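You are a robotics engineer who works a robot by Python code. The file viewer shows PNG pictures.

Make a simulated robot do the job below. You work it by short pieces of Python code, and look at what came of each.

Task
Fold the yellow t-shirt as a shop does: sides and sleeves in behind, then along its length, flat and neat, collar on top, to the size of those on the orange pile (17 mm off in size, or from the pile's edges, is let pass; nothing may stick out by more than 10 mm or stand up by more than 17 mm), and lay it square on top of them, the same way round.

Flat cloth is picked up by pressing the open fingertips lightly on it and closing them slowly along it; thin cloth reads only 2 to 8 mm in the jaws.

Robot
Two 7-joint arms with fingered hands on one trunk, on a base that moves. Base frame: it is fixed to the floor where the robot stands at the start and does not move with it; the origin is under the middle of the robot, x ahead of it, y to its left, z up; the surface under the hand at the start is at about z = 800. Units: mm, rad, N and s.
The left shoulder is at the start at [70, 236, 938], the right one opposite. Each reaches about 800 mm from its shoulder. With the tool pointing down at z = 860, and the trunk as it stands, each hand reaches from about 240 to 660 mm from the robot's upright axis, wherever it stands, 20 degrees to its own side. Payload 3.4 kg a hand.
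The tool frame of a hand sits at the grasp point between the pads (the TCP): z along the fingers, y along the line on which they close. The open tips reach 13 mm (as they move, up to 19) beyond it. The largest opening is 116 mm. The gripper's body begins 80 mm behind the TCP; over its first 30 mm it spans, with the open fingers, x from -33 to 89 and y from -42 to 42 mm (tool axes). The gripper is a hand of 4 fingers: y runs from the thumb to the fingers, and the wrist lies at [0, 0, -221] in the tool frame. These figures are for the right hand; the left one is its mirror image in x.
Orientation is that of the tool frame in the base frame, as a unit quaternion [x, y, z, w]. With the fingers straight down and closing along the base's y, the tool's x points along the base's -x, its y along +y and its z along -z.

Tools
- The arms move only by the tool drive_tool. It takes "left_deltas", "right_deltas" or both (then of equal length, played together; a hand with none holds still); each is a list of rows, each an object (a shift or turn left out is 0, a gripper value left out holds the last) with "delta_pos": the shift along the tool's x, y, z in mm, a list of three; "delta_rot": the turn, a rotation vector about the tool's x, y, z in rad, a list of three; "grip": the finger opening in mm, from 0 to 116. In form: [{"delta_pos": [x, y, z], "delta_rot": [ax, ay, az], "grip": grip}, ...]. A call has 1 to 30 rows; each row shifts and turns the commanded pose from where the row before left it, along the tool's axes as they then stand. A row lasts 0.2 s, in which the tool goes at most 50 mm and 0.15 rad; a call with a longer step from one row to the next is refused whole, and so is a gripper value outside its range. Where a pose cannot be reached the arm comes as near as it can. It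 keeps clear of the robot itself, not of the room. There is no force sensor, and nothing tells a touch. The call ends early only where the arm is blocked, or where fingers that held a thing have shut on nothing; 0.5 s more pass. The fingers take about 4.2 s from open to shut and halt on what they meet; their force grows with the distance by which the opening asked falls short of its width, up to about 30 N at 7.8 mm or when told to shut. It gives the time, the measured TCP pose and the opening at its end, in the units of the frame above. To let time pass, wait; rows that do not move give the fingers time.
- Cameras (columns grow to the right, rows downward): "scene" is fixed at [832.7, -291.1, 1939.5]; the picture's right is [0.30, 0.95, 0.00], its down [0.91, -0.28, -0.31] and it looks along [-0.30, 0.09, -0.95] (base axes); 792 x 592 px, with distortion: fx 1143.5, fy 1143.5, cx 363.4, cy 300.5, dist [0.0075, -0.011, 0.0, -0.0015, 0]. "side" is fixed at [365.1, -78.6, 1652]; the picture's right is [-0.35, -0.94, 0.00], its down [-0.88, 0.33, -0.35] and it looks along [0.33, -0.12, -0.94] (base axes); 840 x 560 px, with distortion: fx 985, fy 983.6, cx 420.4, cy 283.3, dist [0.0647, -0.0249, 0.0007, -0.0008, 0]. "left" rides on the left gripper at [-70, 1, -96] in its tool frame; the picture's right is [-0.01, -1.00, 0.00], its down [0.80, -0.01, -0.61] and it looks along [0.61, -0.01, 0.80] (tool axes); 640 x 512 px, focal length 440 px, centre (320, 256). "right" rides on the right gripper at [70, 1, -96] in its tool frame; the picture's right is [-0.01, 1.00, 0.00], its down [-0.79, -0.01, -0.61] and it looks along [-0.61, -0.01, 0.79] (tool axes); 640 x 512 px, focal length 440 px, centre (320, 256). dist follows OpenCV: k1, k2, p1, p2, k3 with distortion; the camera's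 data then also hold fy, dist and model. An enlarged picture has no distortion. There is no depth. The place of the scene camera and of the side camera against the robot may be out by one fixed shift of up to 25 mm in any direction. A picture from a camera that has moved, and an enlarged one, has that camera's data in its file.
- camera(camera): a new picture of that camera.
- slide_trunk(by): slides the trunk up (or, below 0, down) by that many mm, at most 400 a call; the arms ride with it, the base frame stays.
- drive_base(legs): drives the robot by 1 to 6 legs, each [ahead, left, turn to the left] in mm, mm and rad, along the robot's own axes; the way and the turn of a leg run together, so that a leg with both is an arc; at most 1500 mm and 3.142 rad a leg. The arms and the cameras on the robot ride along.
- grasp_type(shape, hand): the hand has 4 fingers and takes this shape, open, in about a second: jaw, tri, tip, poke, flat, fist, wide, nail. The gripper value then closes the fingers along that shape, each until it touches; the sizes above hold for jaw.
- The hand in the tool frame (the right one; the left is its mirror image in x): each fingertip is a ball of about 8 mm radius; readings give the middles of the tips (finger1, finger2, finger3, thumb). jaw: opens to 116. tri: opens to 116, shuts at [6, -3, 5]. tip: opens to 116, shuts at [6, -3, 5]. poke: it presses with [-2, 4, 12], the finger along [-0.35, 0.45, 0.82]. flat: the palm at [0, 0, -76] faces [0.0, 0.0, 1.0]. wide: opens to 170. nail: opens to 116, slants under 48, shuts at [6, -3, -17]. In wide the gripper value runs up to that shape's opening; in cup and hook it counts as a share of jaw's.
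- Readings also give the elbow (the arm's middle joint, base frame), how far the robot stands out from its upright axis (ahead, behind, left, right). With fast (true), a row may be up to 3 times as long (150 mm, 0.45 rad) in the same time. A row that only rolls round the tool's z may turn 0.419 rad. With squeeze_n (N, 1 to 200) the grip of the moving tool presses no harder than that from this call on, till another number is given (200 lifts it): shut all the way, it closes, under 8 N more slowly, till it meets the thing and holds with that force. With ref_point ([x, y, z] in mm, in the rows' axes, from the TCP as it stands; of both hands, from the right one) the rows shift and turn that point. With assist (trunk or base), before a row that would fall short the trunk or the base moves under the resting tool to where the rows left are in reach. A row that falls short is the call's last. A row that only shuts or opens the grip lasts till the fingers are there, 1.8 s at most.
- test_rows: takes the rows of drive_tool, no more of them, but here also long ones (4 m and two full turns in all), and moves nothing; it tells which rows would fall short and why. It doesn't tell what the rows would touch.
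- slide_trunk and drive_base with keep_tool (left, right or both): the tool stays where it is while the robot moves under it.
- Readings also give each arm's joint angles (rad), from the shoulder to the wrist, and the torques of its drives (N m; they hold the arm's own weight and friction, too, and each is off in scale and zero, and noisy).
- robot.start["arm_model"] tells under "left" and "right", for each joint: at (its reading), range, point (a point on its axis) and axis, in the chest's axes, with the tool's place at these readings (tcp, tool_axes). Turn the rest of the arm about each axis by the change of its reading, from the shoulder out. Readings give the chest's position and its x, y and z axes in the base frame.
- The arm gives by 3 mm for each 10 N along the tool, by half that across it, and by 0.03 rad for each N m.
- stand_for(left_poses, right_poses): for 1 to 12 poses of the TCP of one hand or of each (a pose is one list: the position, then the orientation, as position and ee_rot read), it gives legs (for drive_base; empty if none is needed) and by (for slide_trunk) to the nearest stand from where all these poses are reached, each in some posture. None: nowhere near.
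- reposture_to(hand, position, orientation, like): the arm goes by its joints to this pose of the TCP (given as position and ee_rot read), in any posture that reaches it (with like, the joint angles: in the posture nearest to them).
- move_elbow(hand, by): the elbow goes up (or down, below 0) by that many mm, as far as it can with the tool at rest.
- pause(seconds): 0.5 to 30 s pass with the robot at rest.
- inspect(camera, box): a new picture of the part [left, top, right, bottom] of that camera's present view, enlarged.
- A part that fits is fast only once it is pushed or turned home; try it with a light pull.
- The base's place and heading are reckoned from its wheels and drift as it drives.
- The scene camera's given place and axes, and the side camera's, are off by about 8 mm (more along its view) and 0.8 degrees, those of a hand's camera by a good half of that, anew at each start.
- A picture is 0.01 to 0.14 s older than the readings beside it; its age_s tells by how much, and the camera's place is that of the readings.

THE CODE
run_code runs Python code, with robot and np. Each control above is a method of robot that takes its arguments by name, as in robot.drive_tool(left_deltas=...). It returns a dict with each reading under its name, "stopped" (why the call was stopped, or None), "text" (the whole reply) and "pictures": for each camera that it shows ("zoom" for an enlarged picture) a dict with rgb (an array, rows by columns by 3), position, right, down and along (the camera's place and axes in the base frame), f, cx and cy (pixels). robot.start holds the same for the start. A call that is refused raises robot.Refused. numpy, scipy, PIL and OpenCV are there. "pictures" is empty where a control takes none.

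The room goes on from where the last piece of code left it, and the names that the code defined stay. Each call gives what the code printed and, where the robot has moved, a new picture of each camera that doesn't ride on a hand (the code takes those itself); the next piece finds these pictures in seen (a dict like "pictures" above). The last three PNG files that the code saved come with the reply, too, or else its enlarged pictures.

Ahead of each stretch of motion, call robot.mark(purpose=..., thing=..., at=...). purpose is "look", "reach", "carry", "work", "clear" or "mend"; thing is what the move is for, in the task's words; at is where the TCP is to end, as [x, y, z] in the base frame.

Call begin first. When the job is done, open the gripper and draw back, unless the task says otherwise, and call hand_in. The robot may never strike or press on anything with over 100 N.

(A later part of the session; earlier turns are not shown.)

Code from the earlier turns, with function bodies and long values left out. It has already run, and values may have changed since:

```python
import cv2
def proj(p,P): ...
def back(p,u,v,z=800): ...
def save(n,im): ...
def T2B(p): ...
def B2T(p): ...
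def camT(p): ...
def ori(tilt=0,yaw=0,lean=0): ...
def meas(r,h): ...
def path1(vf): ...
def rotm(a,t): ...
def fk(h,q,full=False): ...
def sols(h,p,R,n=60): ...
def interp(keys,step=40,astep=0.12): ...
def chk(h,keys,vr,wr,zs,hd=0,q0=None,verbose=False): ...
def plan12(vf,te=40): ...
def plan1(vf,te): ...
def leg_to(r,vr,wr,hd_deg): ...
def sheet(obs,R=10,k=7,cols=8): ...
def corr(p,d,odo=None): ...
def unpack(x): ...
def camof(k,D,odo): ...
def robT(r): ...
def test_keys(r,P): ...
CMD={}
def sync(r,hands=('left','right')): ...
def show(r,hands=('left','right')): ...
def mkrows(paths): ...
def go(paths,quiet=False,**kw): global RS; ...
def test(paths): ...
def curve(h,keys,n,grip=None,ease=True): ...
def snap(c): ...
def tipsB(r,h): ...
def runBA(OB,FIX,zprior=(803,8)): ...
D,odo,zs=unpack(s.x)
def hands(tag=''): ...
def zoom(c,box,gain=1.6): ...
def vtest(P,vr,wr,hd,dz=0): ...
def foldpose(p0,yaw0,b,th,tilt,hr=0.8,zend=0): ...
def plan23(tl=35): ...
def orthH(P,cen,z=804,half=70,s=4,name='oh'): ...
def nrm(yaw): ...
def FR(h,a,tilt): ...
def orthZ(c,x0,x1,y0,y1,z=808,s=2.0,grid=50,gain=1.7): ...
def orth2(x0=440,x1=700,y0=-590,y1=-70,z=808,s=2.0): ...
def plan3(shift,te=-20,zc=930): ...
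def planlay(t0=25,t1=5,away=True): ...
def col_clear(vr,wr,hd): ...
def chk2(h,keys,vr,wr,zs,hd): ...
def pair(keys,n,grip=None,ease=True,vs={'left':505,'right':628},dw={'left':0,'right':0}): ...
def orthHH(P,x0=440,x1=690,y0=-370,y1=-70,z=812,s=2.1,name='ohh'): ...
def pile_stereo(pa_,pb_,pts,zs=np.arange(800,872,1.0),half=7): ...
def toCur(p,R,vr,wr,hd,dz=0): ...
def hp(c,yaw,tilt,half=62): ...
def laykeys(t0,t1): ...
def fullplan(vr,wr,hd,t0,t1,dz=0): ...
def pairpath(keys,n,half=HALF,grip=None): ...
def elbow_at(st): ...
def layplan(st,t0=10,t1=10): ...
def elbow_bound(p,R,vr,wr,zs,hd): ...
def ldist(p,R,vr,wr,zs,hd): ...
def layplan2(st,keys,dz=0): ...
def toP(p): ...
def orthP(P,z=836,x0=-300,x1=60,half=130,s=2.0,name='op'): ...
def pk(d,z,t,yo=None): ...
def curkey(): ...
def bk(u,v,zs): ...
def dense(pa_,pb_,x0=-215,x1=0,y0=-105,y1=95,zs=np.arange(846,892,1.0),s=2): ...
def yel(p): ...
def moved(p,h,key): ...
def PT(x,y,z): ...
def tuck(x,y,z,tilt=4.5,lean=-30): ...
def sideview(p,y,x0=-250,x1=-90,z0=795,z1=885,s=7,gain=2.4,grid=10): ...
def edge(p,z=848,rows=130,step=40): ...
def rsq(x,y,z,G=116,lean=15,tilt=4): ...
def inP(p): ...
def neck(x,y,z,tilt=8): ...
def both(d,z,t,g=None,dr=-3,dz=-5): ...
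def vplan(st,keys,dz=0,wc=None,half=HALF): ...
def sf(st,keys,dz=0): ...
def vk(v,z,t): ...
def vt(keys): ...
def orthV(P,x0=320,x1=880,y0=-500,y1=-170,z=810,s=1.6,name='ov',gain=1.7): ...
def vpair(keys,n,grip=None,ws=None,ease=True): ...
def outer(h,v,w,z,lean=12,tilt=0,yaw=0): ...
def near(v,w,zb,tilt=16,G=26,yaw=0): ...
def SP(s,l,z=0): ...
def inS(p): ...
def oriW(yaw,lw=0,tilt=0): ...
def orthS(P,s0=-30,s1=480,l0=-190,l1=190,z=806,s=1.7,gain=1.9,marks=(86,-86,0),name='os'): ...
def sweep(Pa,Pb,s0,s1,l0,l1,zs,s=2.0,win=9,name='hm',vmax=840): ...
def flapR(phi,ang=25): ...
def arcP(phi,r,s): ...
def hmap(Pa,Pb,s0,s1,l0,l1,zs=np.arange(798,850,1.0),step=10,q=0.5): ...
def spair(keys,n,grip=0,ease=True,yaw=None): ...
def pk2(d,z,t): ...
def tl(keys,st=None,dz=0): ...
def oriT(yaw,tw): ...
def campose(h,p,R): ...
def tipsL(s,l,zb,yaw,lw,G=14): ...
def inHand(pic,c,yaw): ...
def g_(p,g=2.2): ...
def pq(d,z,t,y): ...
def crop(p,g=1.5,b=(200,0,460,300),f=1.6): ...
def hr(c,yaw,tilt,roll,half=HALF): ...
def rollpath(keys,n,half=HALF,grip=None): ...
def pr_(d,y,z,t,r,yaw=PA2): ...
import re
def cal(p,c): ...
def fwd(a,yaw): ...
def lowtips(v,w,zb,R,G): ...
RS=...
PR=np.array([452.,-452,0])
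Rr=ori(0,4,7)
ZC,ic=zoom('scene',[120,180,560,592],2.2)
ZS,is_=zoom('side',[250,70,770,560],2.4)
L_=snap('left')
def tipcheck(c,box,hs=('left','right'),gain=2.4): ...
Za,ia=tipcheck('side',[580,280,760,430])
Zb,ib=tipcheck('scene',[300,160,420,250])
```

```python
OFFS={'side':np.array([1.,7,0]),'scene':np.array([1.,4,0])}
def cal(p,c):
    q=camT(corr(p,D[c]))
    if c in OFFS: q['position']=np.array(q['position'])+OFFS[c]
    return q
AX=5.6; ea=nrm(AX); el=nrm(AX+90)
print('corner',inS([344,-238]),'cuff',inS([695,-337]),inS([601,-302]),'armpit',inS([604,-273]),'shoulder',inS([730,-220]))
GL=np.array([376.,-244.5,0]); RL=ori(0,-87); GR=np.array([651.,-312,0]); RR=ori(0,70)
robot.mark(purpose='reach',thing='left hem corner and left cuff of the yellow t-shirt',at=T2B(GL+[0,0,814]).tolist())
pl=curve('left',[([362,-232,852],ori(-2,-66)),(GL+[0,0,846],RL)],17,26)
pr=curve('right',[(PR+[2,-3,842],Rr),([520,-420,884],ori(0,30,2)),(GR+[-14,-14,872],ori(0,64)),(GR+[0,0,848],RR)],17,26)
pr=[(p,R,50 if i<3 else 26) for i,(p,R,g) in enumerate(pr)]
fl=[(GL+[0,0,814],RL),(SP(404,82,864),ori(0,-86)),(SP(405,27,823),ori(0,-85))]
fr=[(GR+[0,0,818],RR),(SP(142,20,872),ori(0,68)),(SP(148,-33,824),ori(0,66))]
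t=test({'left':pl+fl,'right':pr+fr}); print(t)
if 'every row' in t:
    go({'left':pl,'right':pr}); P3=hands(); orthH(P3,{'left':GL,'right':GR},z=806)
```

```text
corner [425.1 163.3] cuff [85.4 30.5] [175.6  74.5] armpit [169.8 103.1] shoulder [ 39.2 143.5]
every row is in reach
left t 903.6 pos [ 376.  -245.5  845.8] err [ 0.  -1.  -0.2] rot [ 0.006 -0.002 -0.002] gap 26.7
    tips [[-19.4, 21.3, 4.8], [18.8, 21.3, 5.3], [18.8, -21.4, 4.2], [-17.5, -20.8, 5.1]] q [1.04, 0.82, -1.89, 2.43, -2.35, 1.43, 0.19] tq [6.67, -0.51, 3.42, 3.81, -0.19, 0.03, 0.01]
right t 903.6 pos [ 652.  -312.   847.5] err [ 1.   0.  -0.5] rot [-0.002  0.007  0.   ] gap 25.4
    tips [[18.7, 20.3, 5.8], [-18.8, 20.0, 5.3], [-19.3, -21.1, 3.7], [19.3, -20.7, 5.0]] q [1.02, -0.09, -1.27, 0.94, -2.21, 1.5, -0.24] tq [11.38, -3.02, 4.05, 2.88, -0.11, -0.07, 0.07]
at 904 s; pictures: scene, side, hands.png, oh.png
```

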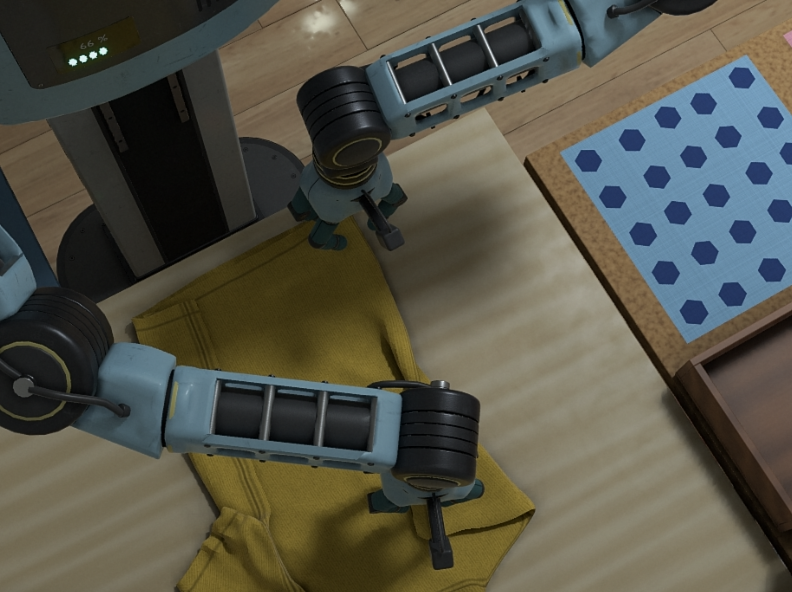

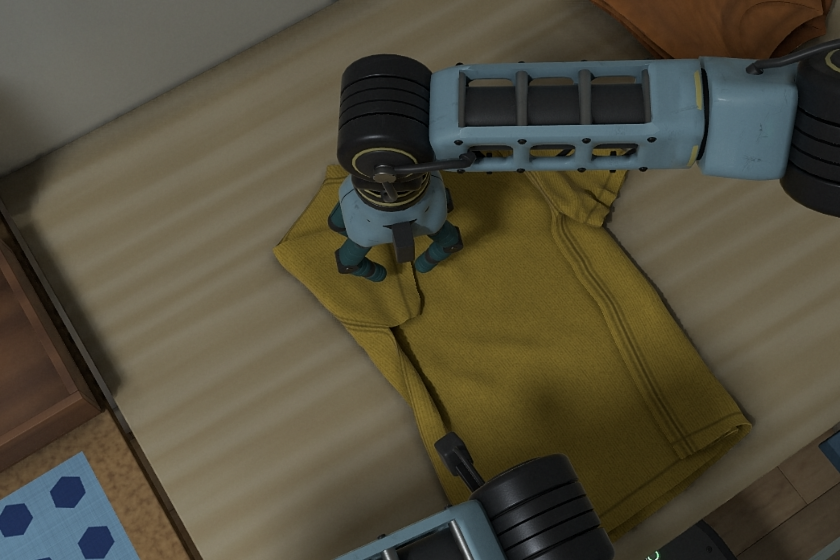

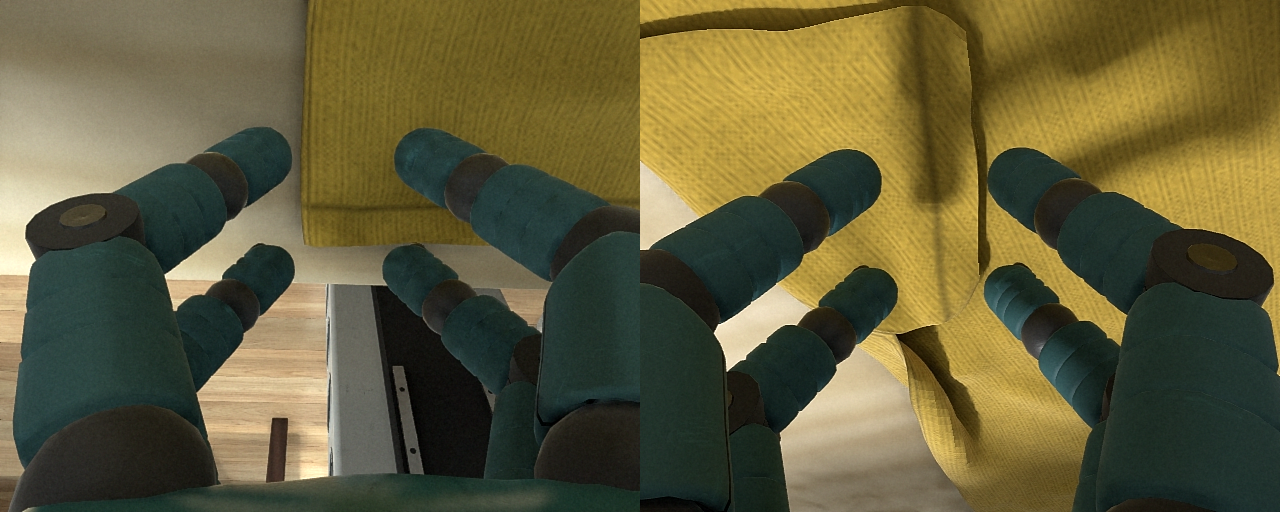

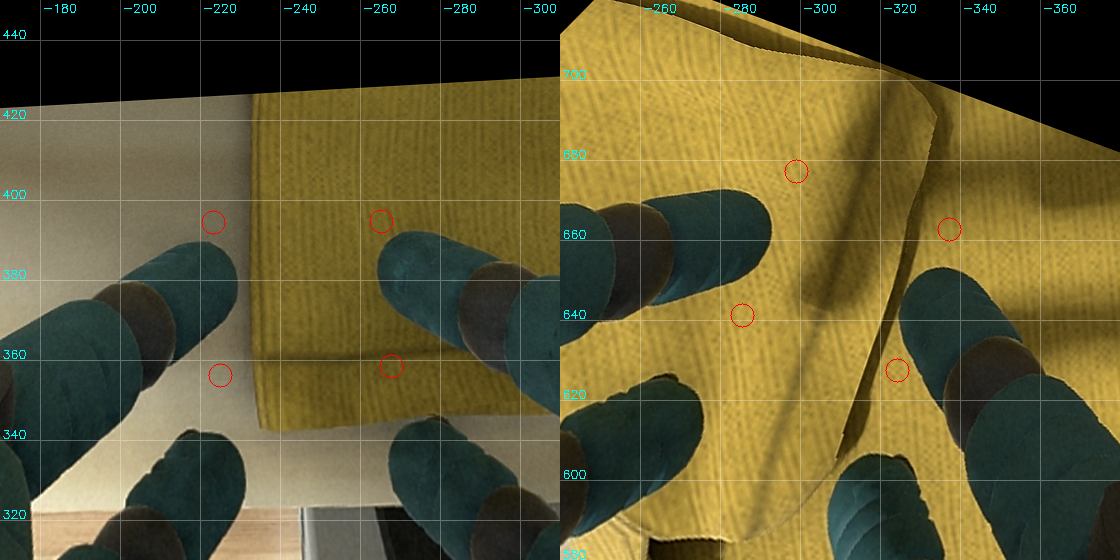

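```python
GL=np.array([377.,-242,0]); GR=np.array([649.,-315,0]); nL=nrm(-87); nR=nrm(70)
robot.mark(purpose='work',thing='yellow t-shirt, fold its left side and sleeve in',at=T2B(SP(398,27,823)).tolist())
pl=curve('left',[(GL+[0,0,828],RL),(GL+[0,0,814.0],RL)],6,26)+[(GL+nL*d+[0,0,814.0],RL,0) for d in (2.5,5,7.5,10,11.5,11.6,11.5,11.6)]
pr=curve('right',[(GR+[0,0,832],RR),(GR+[0,0,818.4],RR)],6,26)+[(GR+nR*d+[0,0,818.4],RR,0) for d in (2.5,5,7.5,10,11.5,11.6,11.5,11.6)]
pl+=[(GL+nL*d+[0,0,z],RL,0) for d,z in ((12,818),(14,826),(18,836),(24,845))]
pr+=[(GR+nR*d+[0,0,z],RR,0) for d,z in ((11.5,822),(10,830),(7,840),(2,850))]
t=test({'left':pl,'right':pr}); print(t)
if 'every row' in t:
    go({'left':pl,'right':pr}); P3=hands()
    save('z1',zoom('side',[260,150,520,360],2.4)[1])
```

```text
every row is in reach
left t 907.8 pos [ 378.4 -267.2  844.6] err [ 0.1 -1.3 -0.4] rot [ 0.006 -0.002 -0.002] gap 0.0
    tips [[-19.3, 8.2, 6.0], [18.7, 7.6, 6.4], [19.0, -8.3, 4.5], [-18.5, -5.9, 5.4]] q [1.02, 0.73, -1.85, 2.38, -2.34, 1.47, 0.22] tq [7.09, -0.15, 3.51, 4.03, -0.16, 0.04, -0.03]
right t 907.8 pos [ 650.4 -313.2  850.2] err [ 0.7 -0.1  0.2] rot [-0.     0.006  0.   ] gap 0.0
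    tips [[18.8, 10.4, 5.8], [-19.2, 7.1, 5.6], [-19.2, -7.9, 5.6], [17.6, -5.2, 5.9]] q [1.0, -0.08, -1.24, 0.96, -2.24, 1.52, -0.24] tq [11.53, -3.87, 4.44, 2.66, -0.17, -0.04, 0.03]
at 908 s; pictures: scene, side, hands.png, z1.png
```

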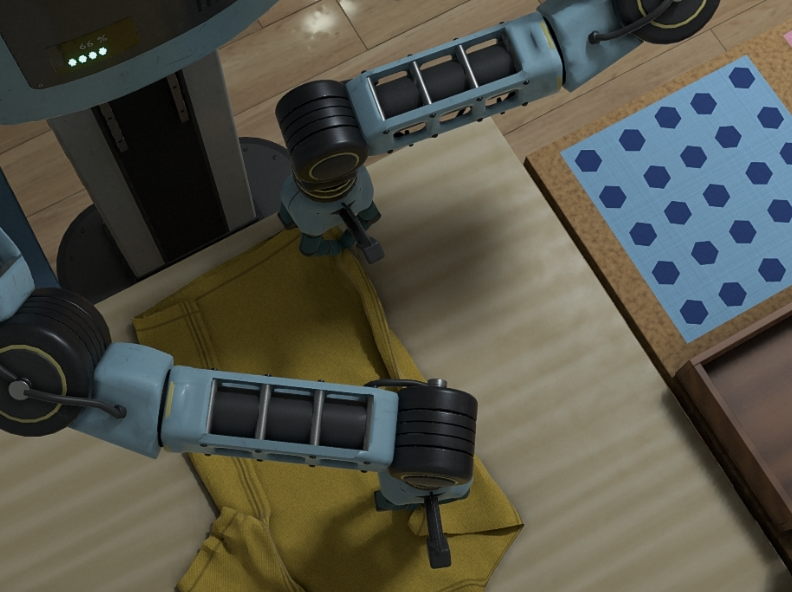

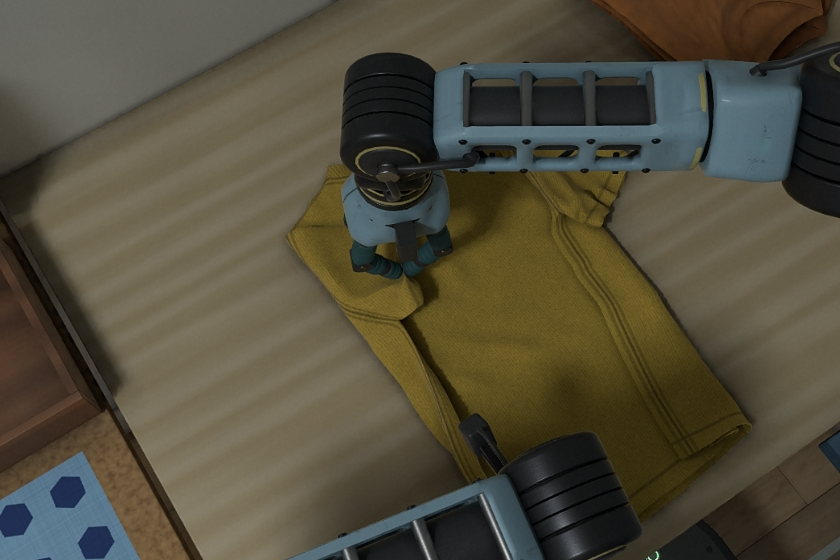

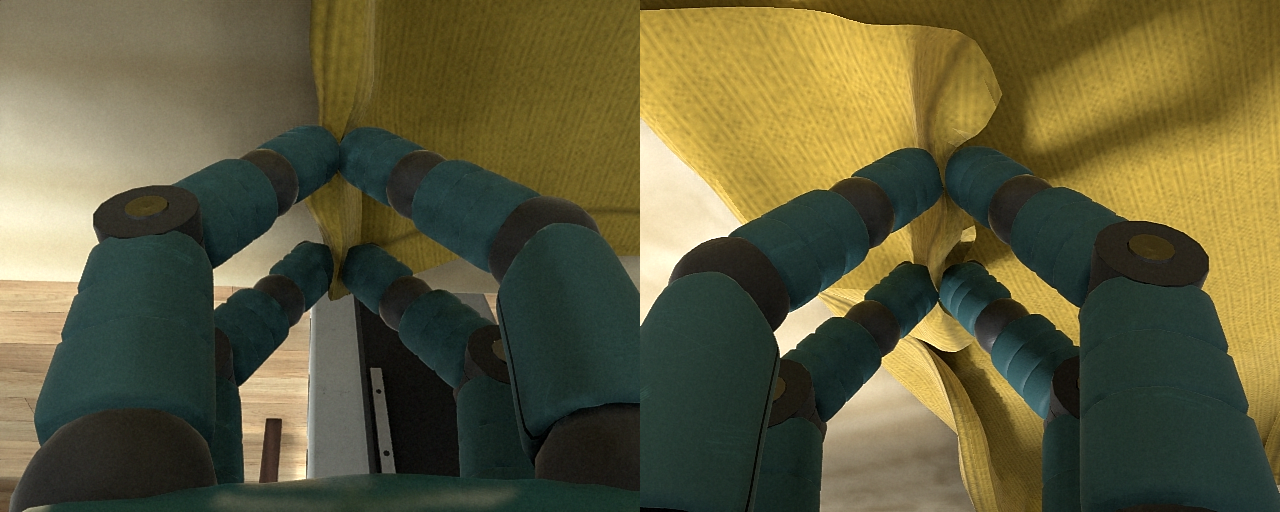

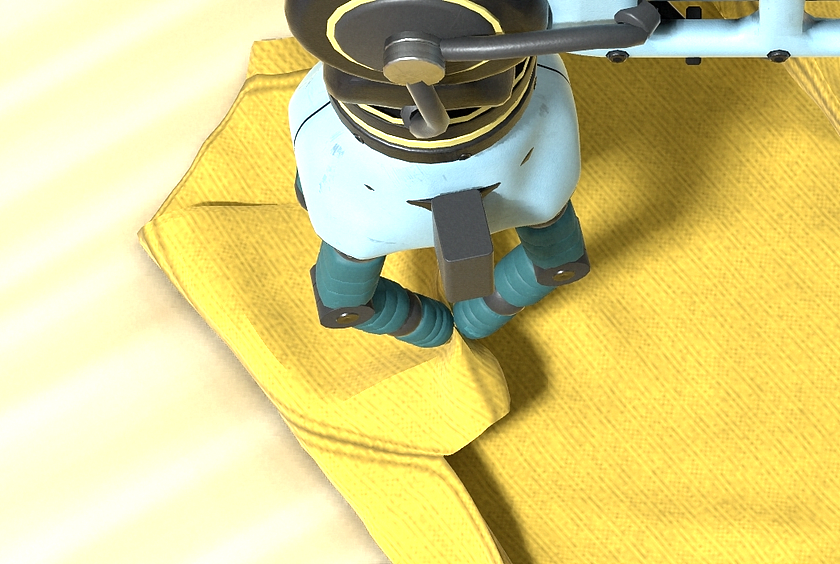

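```python
print(inS(CMD['left'][0]),inS(CMD['right'][0]))
pl=curve('left',[(SP(396,105,866),ori(0,-86)),(SP(397,70,868),ori(0,-86)),(SP(398,38,850),ori(0,-85)),(SP(398,22,832),ori(0,-85))],13,0)
pr=curve('right',[(SP(130,42,870),ori(0,69)),(SP(136,16,872),ori(0,68)),(SP(141,-8,856),ori(0,66)),(SP(144,-21,838),ori(0,65))],13,0)
t=test({'left':pl,'right':pr}); print(t)
if 'every row' in t:
    go({'left':pl,'right':pr}); P3=hands()
    ZC,ic=zoom('scene',[120,180,560,592],2.2); ZS,is_=zoom('side',[250,70,770,560],2.4)
    orthS([ZS,ZC],s0=-20,s1=460,l0=-190,l1=170,s=1.8,z=807)
```

```text
[393.7 132.1] [128.2  58.7]
every row is in reach
left t 911.5 pos [ 384.7 -376.8  830.9] err [-0.1 -0.9 -1.1] rot [ 0.002 -0.    -0.005] gap 0.0
    tips [[-19.3, 8.2, 6.0], [19.2, 7.3, 6.6], [19.0, -8.3, 4.5], [-18.5, -5.9, 5.4]] q [0.95, 0.29, -1.78, 2.06, -2.28, 1.54, 0.34] tq [8.65, -1.34, 4.64, 4.32, -0.09, 0.03, -0.03]
right t 911.5 pos [ 642.6 -394.2  838.2] err [ 0.8 -0.3  0.2] rot [ 0.001  0.004 -0.001] gap 0.0
    tips [[18.8, 10.4, 5.8], [-19.2, 7.1, 5.6], [-19.2, -7.9, 5.6], [18.0, -5.0, 6.4]] q [0.92, 0.22, -1.23, 1.29, -2.22, 1.54, -0.15] tq [11.51, -2.28, 4.85, 2.7, -0.09, -0.08, 0.07]
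at 912 s; pictures: scene, side, hands.png, os.png
```

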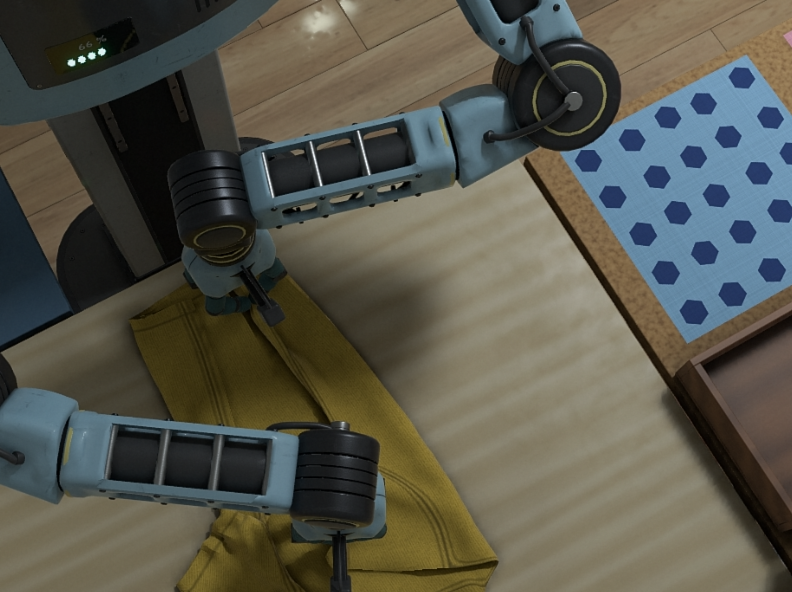

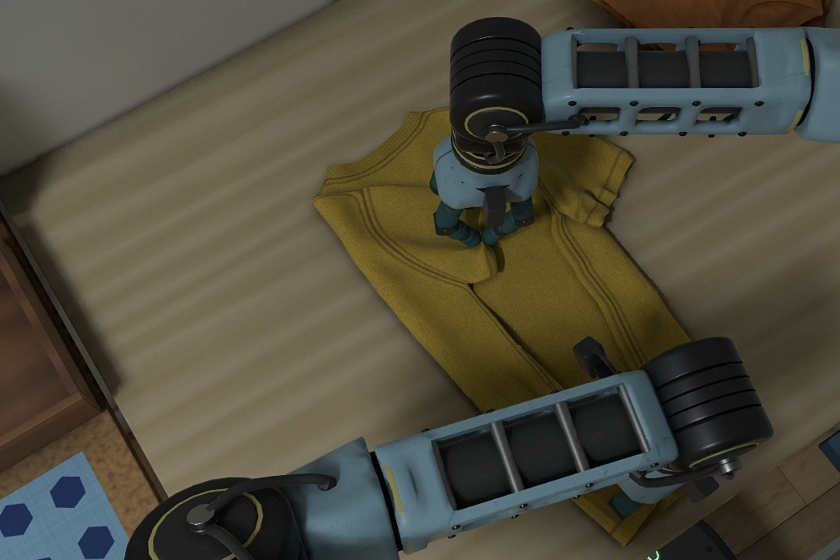

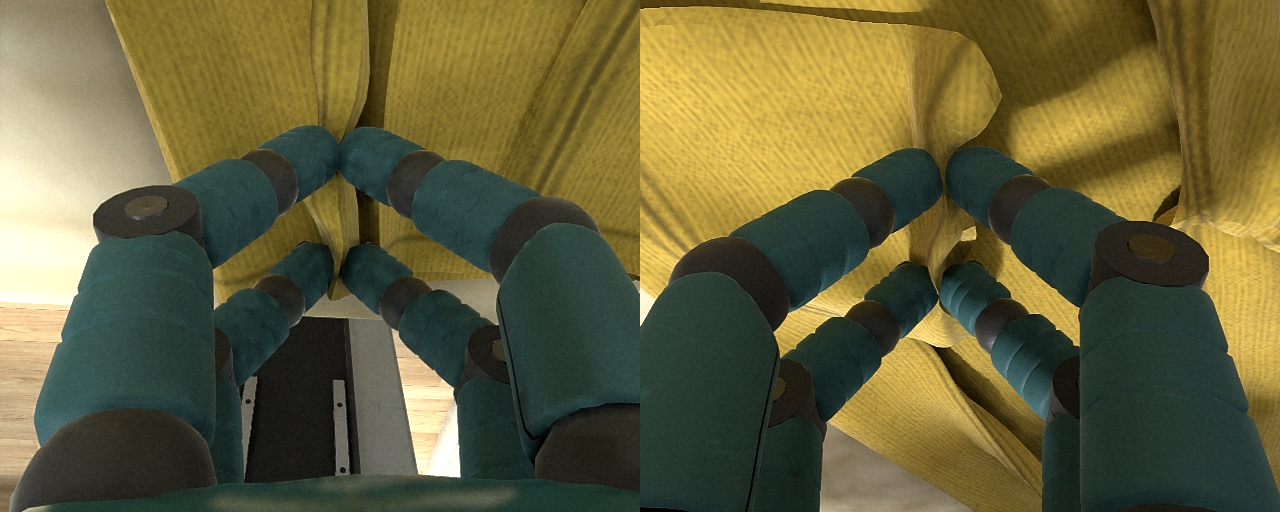

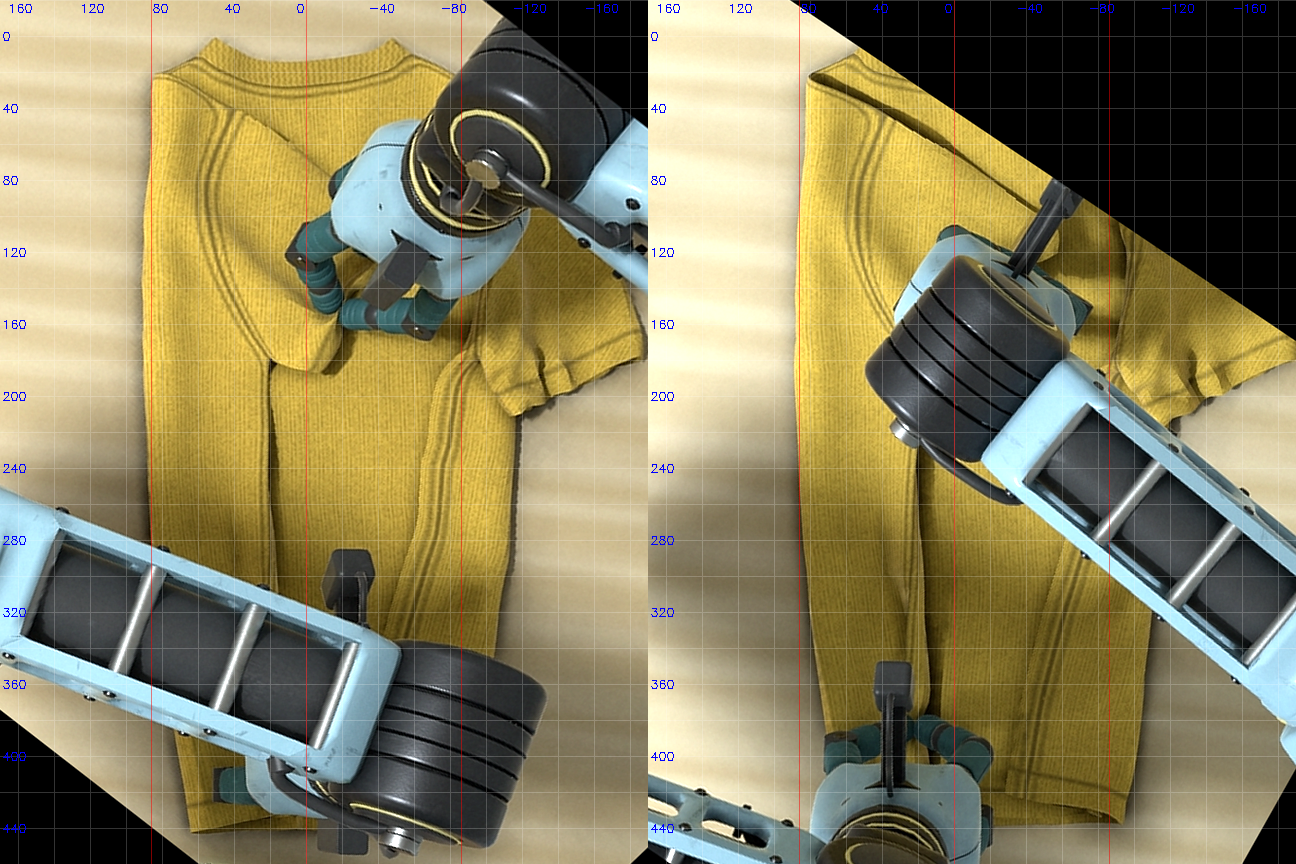

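```python
RL2=ori(0,-85); RR2=ori(0,70); nL=nrm(-85); nR=-nrm(70)
EL_=SP(398,29); ER_=SP(145,-26)
pl=curve('left',[(SP(398,25,827),RL2),(EL_+[0,0,821.5],RL2)],4,0)+[(EL_+nL*d+[0,0,z],RL2,28) for d,z in ((0.5,821),(3,820.6),(6,820.5),(9,820.5),(12,820.5),(13.5,820.5),(14,820.6))]
pr=curve('right',[(SP(144.5,-25,830),ori(0,68)),(ER_+[0,0,822],RR2)],4,0)+[(ER_+nR*d+[0,0,z],RR2,32) for d,z in ((0.5,821.3),(3,821),(6,820.8),(9,820.8),(12,820.8),(14.5,820.8),(16,820.9))]
t=test({'left':pl,'right':pr}); print(t)
if 'every row' in t:
    go({'left':pl,'right':pr}); P3=hands()
    ZC,ic=zoom('scene',[120,180,560,592],2.2); ZS,is_=zoom('side',[250,70,770,560],2.4)
    orthS([ZS,ZC],s0=-20,s1=460,l0=-190,l1=170,s=1.8,z=807)
```

```text
every row is in reach
left t 914.8 pos [ 384.6 -384.   820.3] err [-0.7 -1.  -0.3] rot [ 0.002 -0.    -0.003] gap 28.8
    tips [[-19.3, 21.7, 4.0], [18.7, 22.4, 4.7], [18.2, -21.0, 4.9], [-18.9, -21.8, 4.4]] q [0.94, 0.26, -1.8, 2.01, -2.29, 1.52, 0.34] tq [7.86, -2.04, 4.72, 3.84, -0.11, 0.02, 0.01]
right t 914.8 pos [ 636.6 -413.8  820.9] err [0.8 0.3 0. ] rot [0. 0. 0.] gap 30.7
    tips [[18.9, 24.4, 4.7], [-19.0, 23.2, 5.7], [-19.6, -23.8, 5.1], [18.1, -24.5, 5.3]] q [0.89, 0.28, -1.25, 1.33, -2.22, 1.5, -0.24] tq [10.77, -0.98, 5.03, 2.78, -0.05, -0.08, 0.03]
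at 915 s; pictures: scene, side, hands.png, os.png
```

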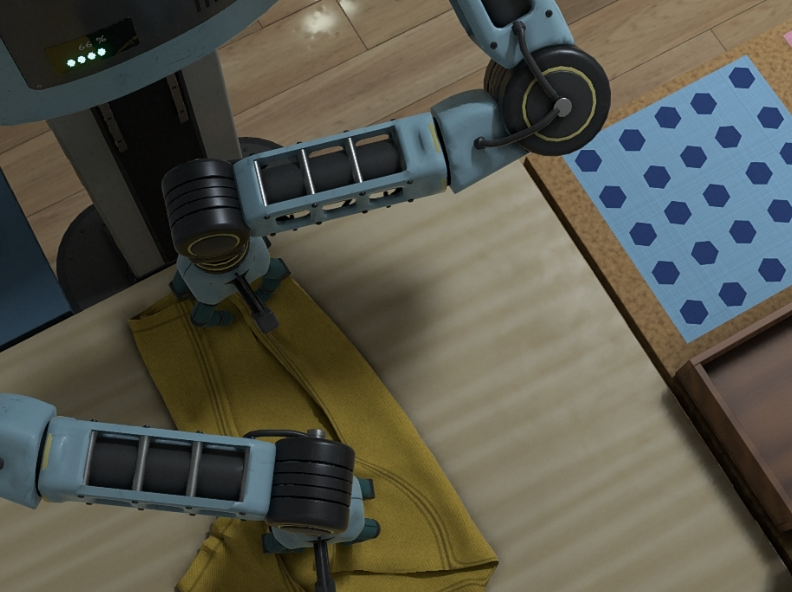

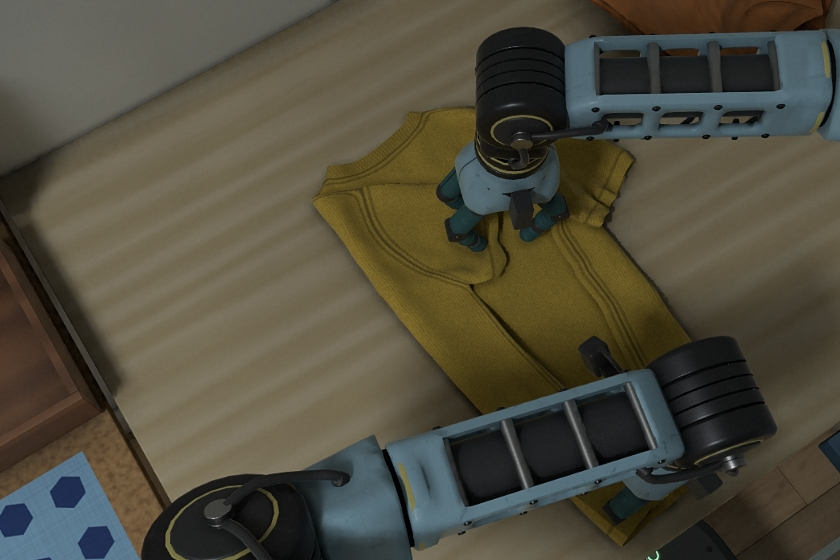

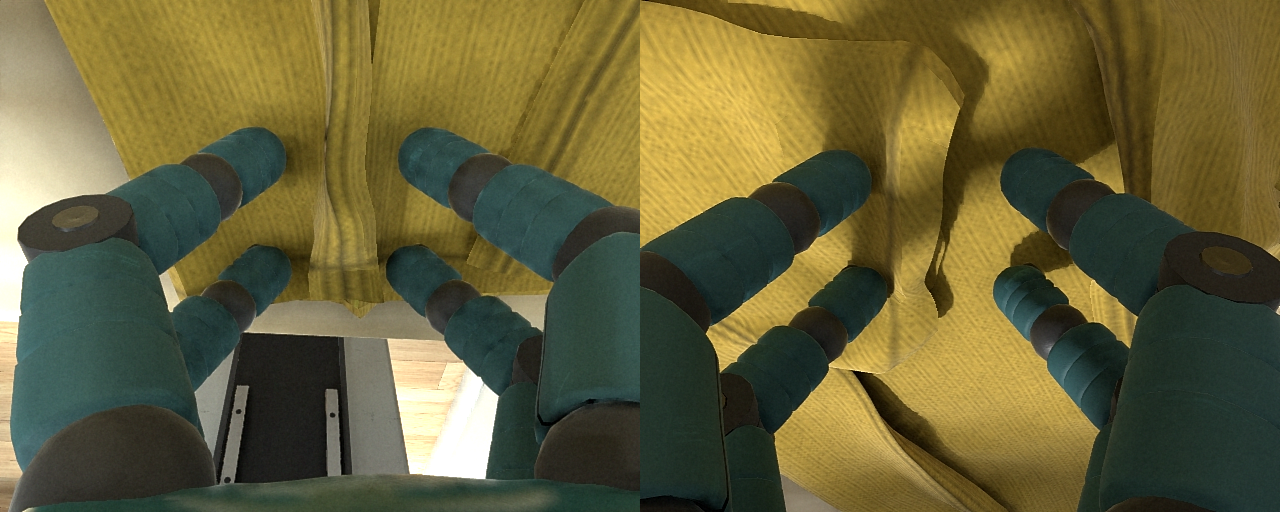

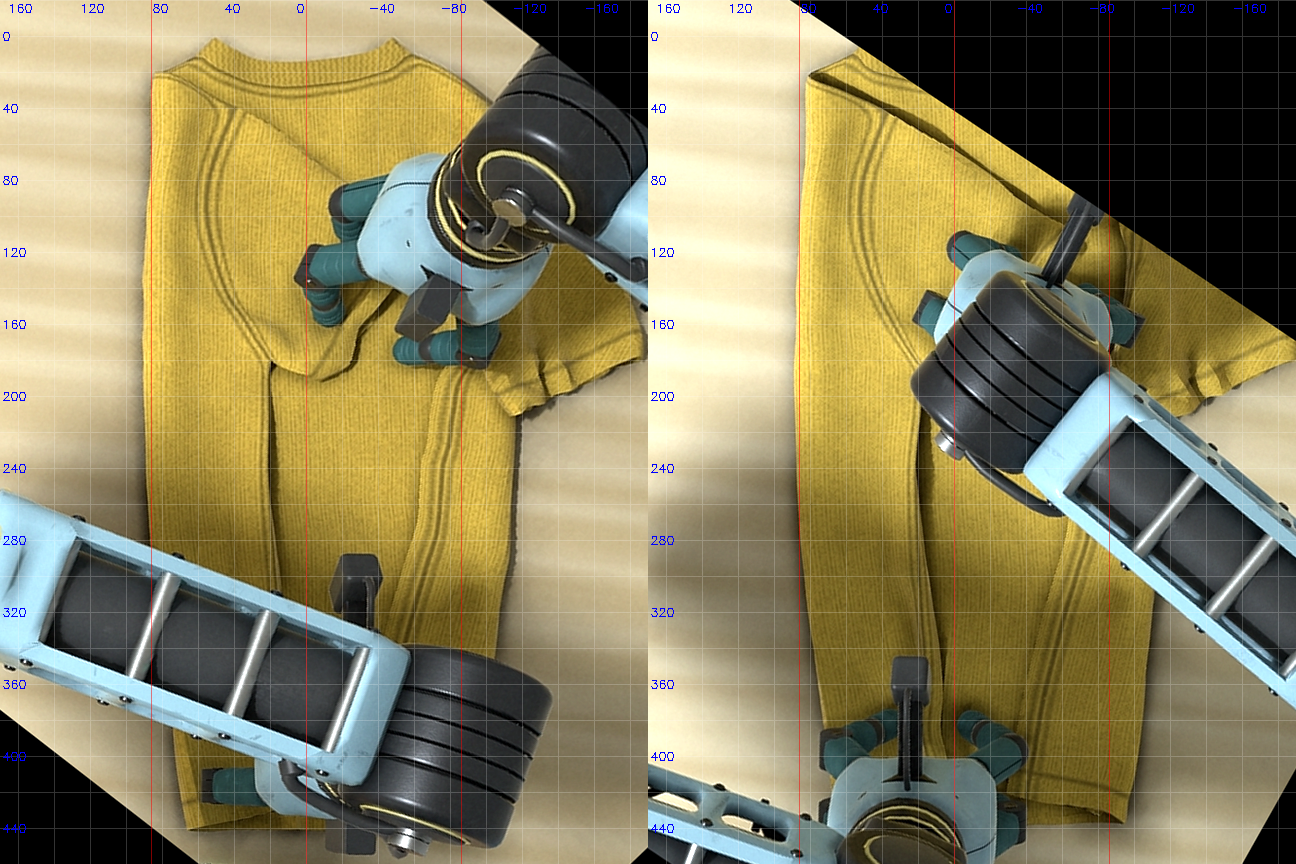

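```python
robot.mark(purpose='work',thing='yellow t-shirt, spread the pinch ridges of the left flap flat',at=T2B(SP(398,36,820)).tolist())
pl=[(SP(398,l,z),RL2,g) for l,z,g in ((15.5,826,28),(17,832,16),(20,834,16),(22.5,831,16),(23,825,16),(23,820.5,16),(23,819.3,16),(24.5,819.2,42),(27.5,819.2,42),(30.5,819.2,42),(33.5,819.2,42),(35.5,819.2,42),(36,819.3,42))]
b=SP(146,-30)
pr=[(b+nR*d+[0,0,z],RR2,g) for d,z,g in ((12,826,32),(9,832,15),(5,834,15),(1.5,831,15),(0,825,15),(0,821,15),(0,819.8,15),(1.5,819.7,29),(4,819.7,29),(6,819.7,29),(7,819.7,29),(7.1,819.8,29),(7,819.9,29))]
t=test({'left':pl,'right':pr}); print(t)
if 'every row' in t:
    go({'left':pl,'right':pr}); P3=hands()
```

```text
every row is in reach
left t 917.8 pos [ 383.  -362.7  818.8] err [-0.4 -0.7 -0.5] rot [ 0.002 -0.    -0.003] gap 41.8
    tips [[-19.4, 28.8, 4.2], [19.1, 28.4, 4.5], [19.0, -28.6, 4.7], [-18.4, -30.0, 4.4]] q [0.94, 0.34, -1.82, 2.07, -2.31, 1.5, 0.33] tq [8.3, -1.36, 4.32, 4.04, -0.02, 0.11, -0.01]
right t 917.8 pos [ 638.9 -409.2  819.7] err [ 0.7  0.5 -0.2] rot [-0.002  0.001  0.   ] gap 29.3
    tips [[19.3, 22.1, 4.6], [-19.0, 23.2, 5.7], [-19.2, -23.1, 4.9], [17.8, -22.3, 4.0]] q [0.9, 0.26, -1.26, 1.3, -2.22, 1.5, -0.24] tq [11.17, -1.9, 4.87, 2.58, -0.12, -0.08, 0.06]
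at 918 s; pictures: scene, side, hands.png
```

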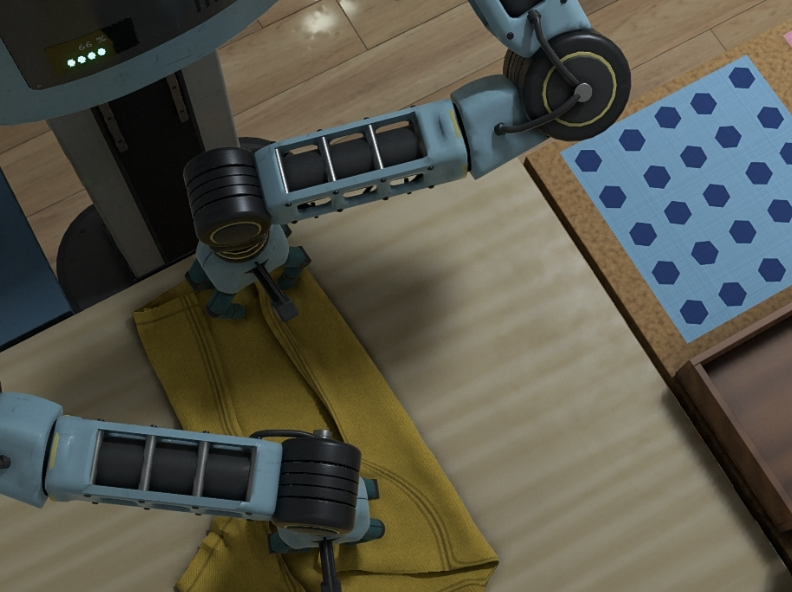

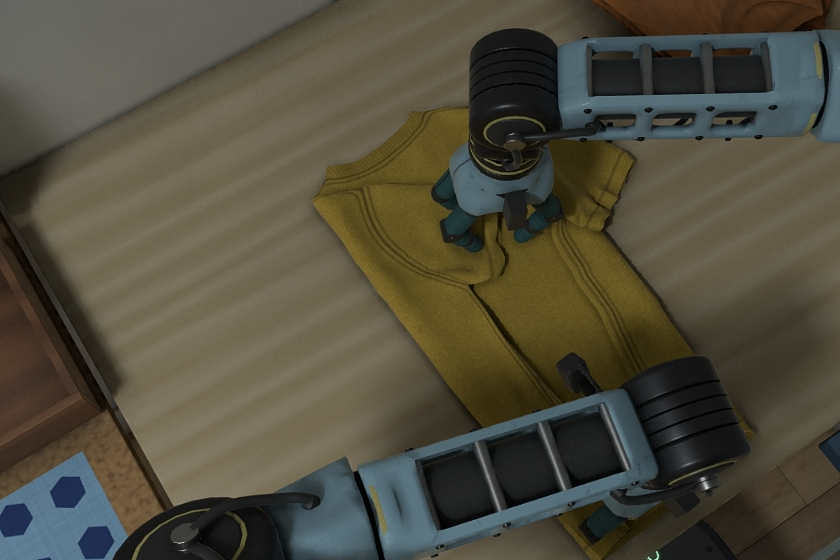

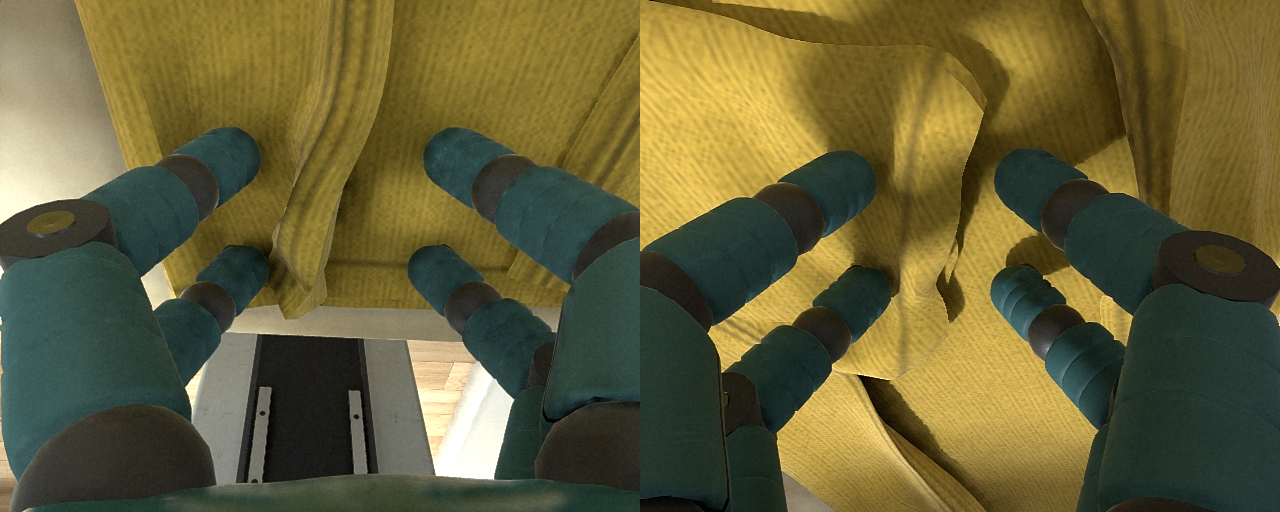

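```python
robot.mark(purpose='reach',thing='right cuff of the yellow t-shirt',at=T2B(SP(190,-160,850)).tolist())
pl=curve('left',[(SP(398,38,846),RL2),(SP(385,110,868),ori(0,-82)),(SP(360,185,872),ori(0,-78))],10,None)
pl=[(p,R,42 if i<3 else 26) for i,(p,R,g) in enumerate(pl)]
pr=curve('right',[(SP(150,-39,848),RR2),(SP(185,-130,878),ori(0,60)),(SP(230,-230,884),ori(0,45))],10,28)
t=test({'left':pl,'right':pr}); print(t)
if 'every row' in t:
    go({'left':pl,'right':pr})
    ZC,ic=zoom('scene',[120,200,560,592],2.2); ZS,is_=zoom('side',[280,70,770,560],2.4)
    orthS([ZS,ZC],s0=-20,s1=460,l0=-210,l1=130,s=1.9,z=807)
    Z2,i2=zoom('scene',[170,230,370,380],2.2); save('z2',i2)
    hmap(ZS,ZC,250,445,-110,101,zs=np.arange(798,850,1.0),step=10)
```

```text
every row is in reach
left t 920.4 pos [ 407.2 -211.2  872.1] err [ 0.5 -1.2  0.1] rot [-0.002 -0.002 -0.009] gap 25.6
    tips [[-19.6, 21.3, 5.2], [19.4, 21.8, 5.3], [18.4, -21.7, 4.5], [-18.1, -21.0, 5.1]] q [1.09, 1.01, -1.78, 2.46, -2.22, 1.4, 0.15] tq [7.2, 0.93, 3.54, 3.31, -0.2, 0.04, -0.04]
right t 920.4 pos [ 577.1 -610.4  884. ] err [ 0.6 -0.  -0. ] rot [-0.003 -0.001  0.001] gap 28.8
    tips [[19.3, 22.1, 4.6], [-18.7, 21.9, 5.3], [-19.2, -21.7, 6.0], [17.8, -22.3, 4.0]] q [0.7, 1.0, -1.0, 1.96, -2.05, 1.55, 0.07] tq [8.49, 3.36, 5.53, 1.82, -0.07, -0.02, 0.06]
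      101   91   81   71   61   51   41   31   21   11    1   -9  -19  -29  -39  -49  -59  -69  -79  -89  -99 -109
 250    1    1    .    .    .    .    8    7    5   -2    .    .    .    .    .    .    0    1    1    .    5    5
 260    1    1    .    .    .    .    8    7    5   -1    .    .    .    .    .    2    1    2    2    .    .    4
 270    1    1    .    .    .    .    9    8    6   -1    .    .    .    .    .    3    2    3    2    .    .    4
 280    3    2    .    .    .    .    9    8    6   -2    .    .    .    .    .   -2    0    1    2    .    5    4
 290    .    3    .    .    .    .    9    8    4   -1    .    .    .    .    .   -2   -2   -2   -1    .    5    2
 300    .    3    .    .    .    .    9   22    3    1    .    .    .    .    .   -2   -2   -2   -1    .    2    2
 310    4    3    .    .    .    .    9   22    2    2    .    .    .    .   -2   -2   -2   -1    .    .    2    2
 320    4    3    2    .    .    .    8    .    1    1    .    .    .    .   -2   -1   -1   -1    .    .    0    1
 330    4    4    3    .    .    .    8   -2    1    1    .    .    .    .   -2   -1    0    0    .    .   -1   -1
 340    4    4    3    .    .    .    8    8    1    2    .    .    .    .   -2   -1    0    0    .    .   -1   -1
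 350    5    5    4    .    .    .    .    8    2    2    .    .    .   -2   -2   -1   -1    .    .    .   -1   -2
 360    5    5    7    .    .    .    8    7    2    2    .    .    .   -2   -1    0    0    .    .   -1   -2   -2
 370    5    5    7    .    .    .    9    9    2    1    .    .    .   -2    0    0    0    .    .   -2   -2   -2
 380    5    5    .    .    .    .   12   11    3    2    .    .   -2   -1    1    1    .    .    .   -2   -2   -2
 390    4    4    .    .    .    .   14    .    6    6    .    .   -2    0    2    2    .    .    .   -2   -2   -2
 400    3    3    .    .    .    4   14   15    8    7    .    .   -1    1    2    2    .    .    .    0   -1   -2
 410    3    3    .    .   10   10   13   12    8    6   -1    .    .    4    3    9    9   10    .    2    1   -2
 420    .    .   15   13   10   11    .   11    9    5    4    5    4    5    5    9    9   10   12    5    4   -2
 430    .    .    .   12   12   12    .    .   10    4    4    5    5   37   35   12   14    .    .    8    .   -2
 440    .    .    .   12   12   12    .    .    .    5    4    5    6    6    .    .    .    .    .    .    .   -2
at 920 s; pictures: scene, side, os.png, z2.png
```

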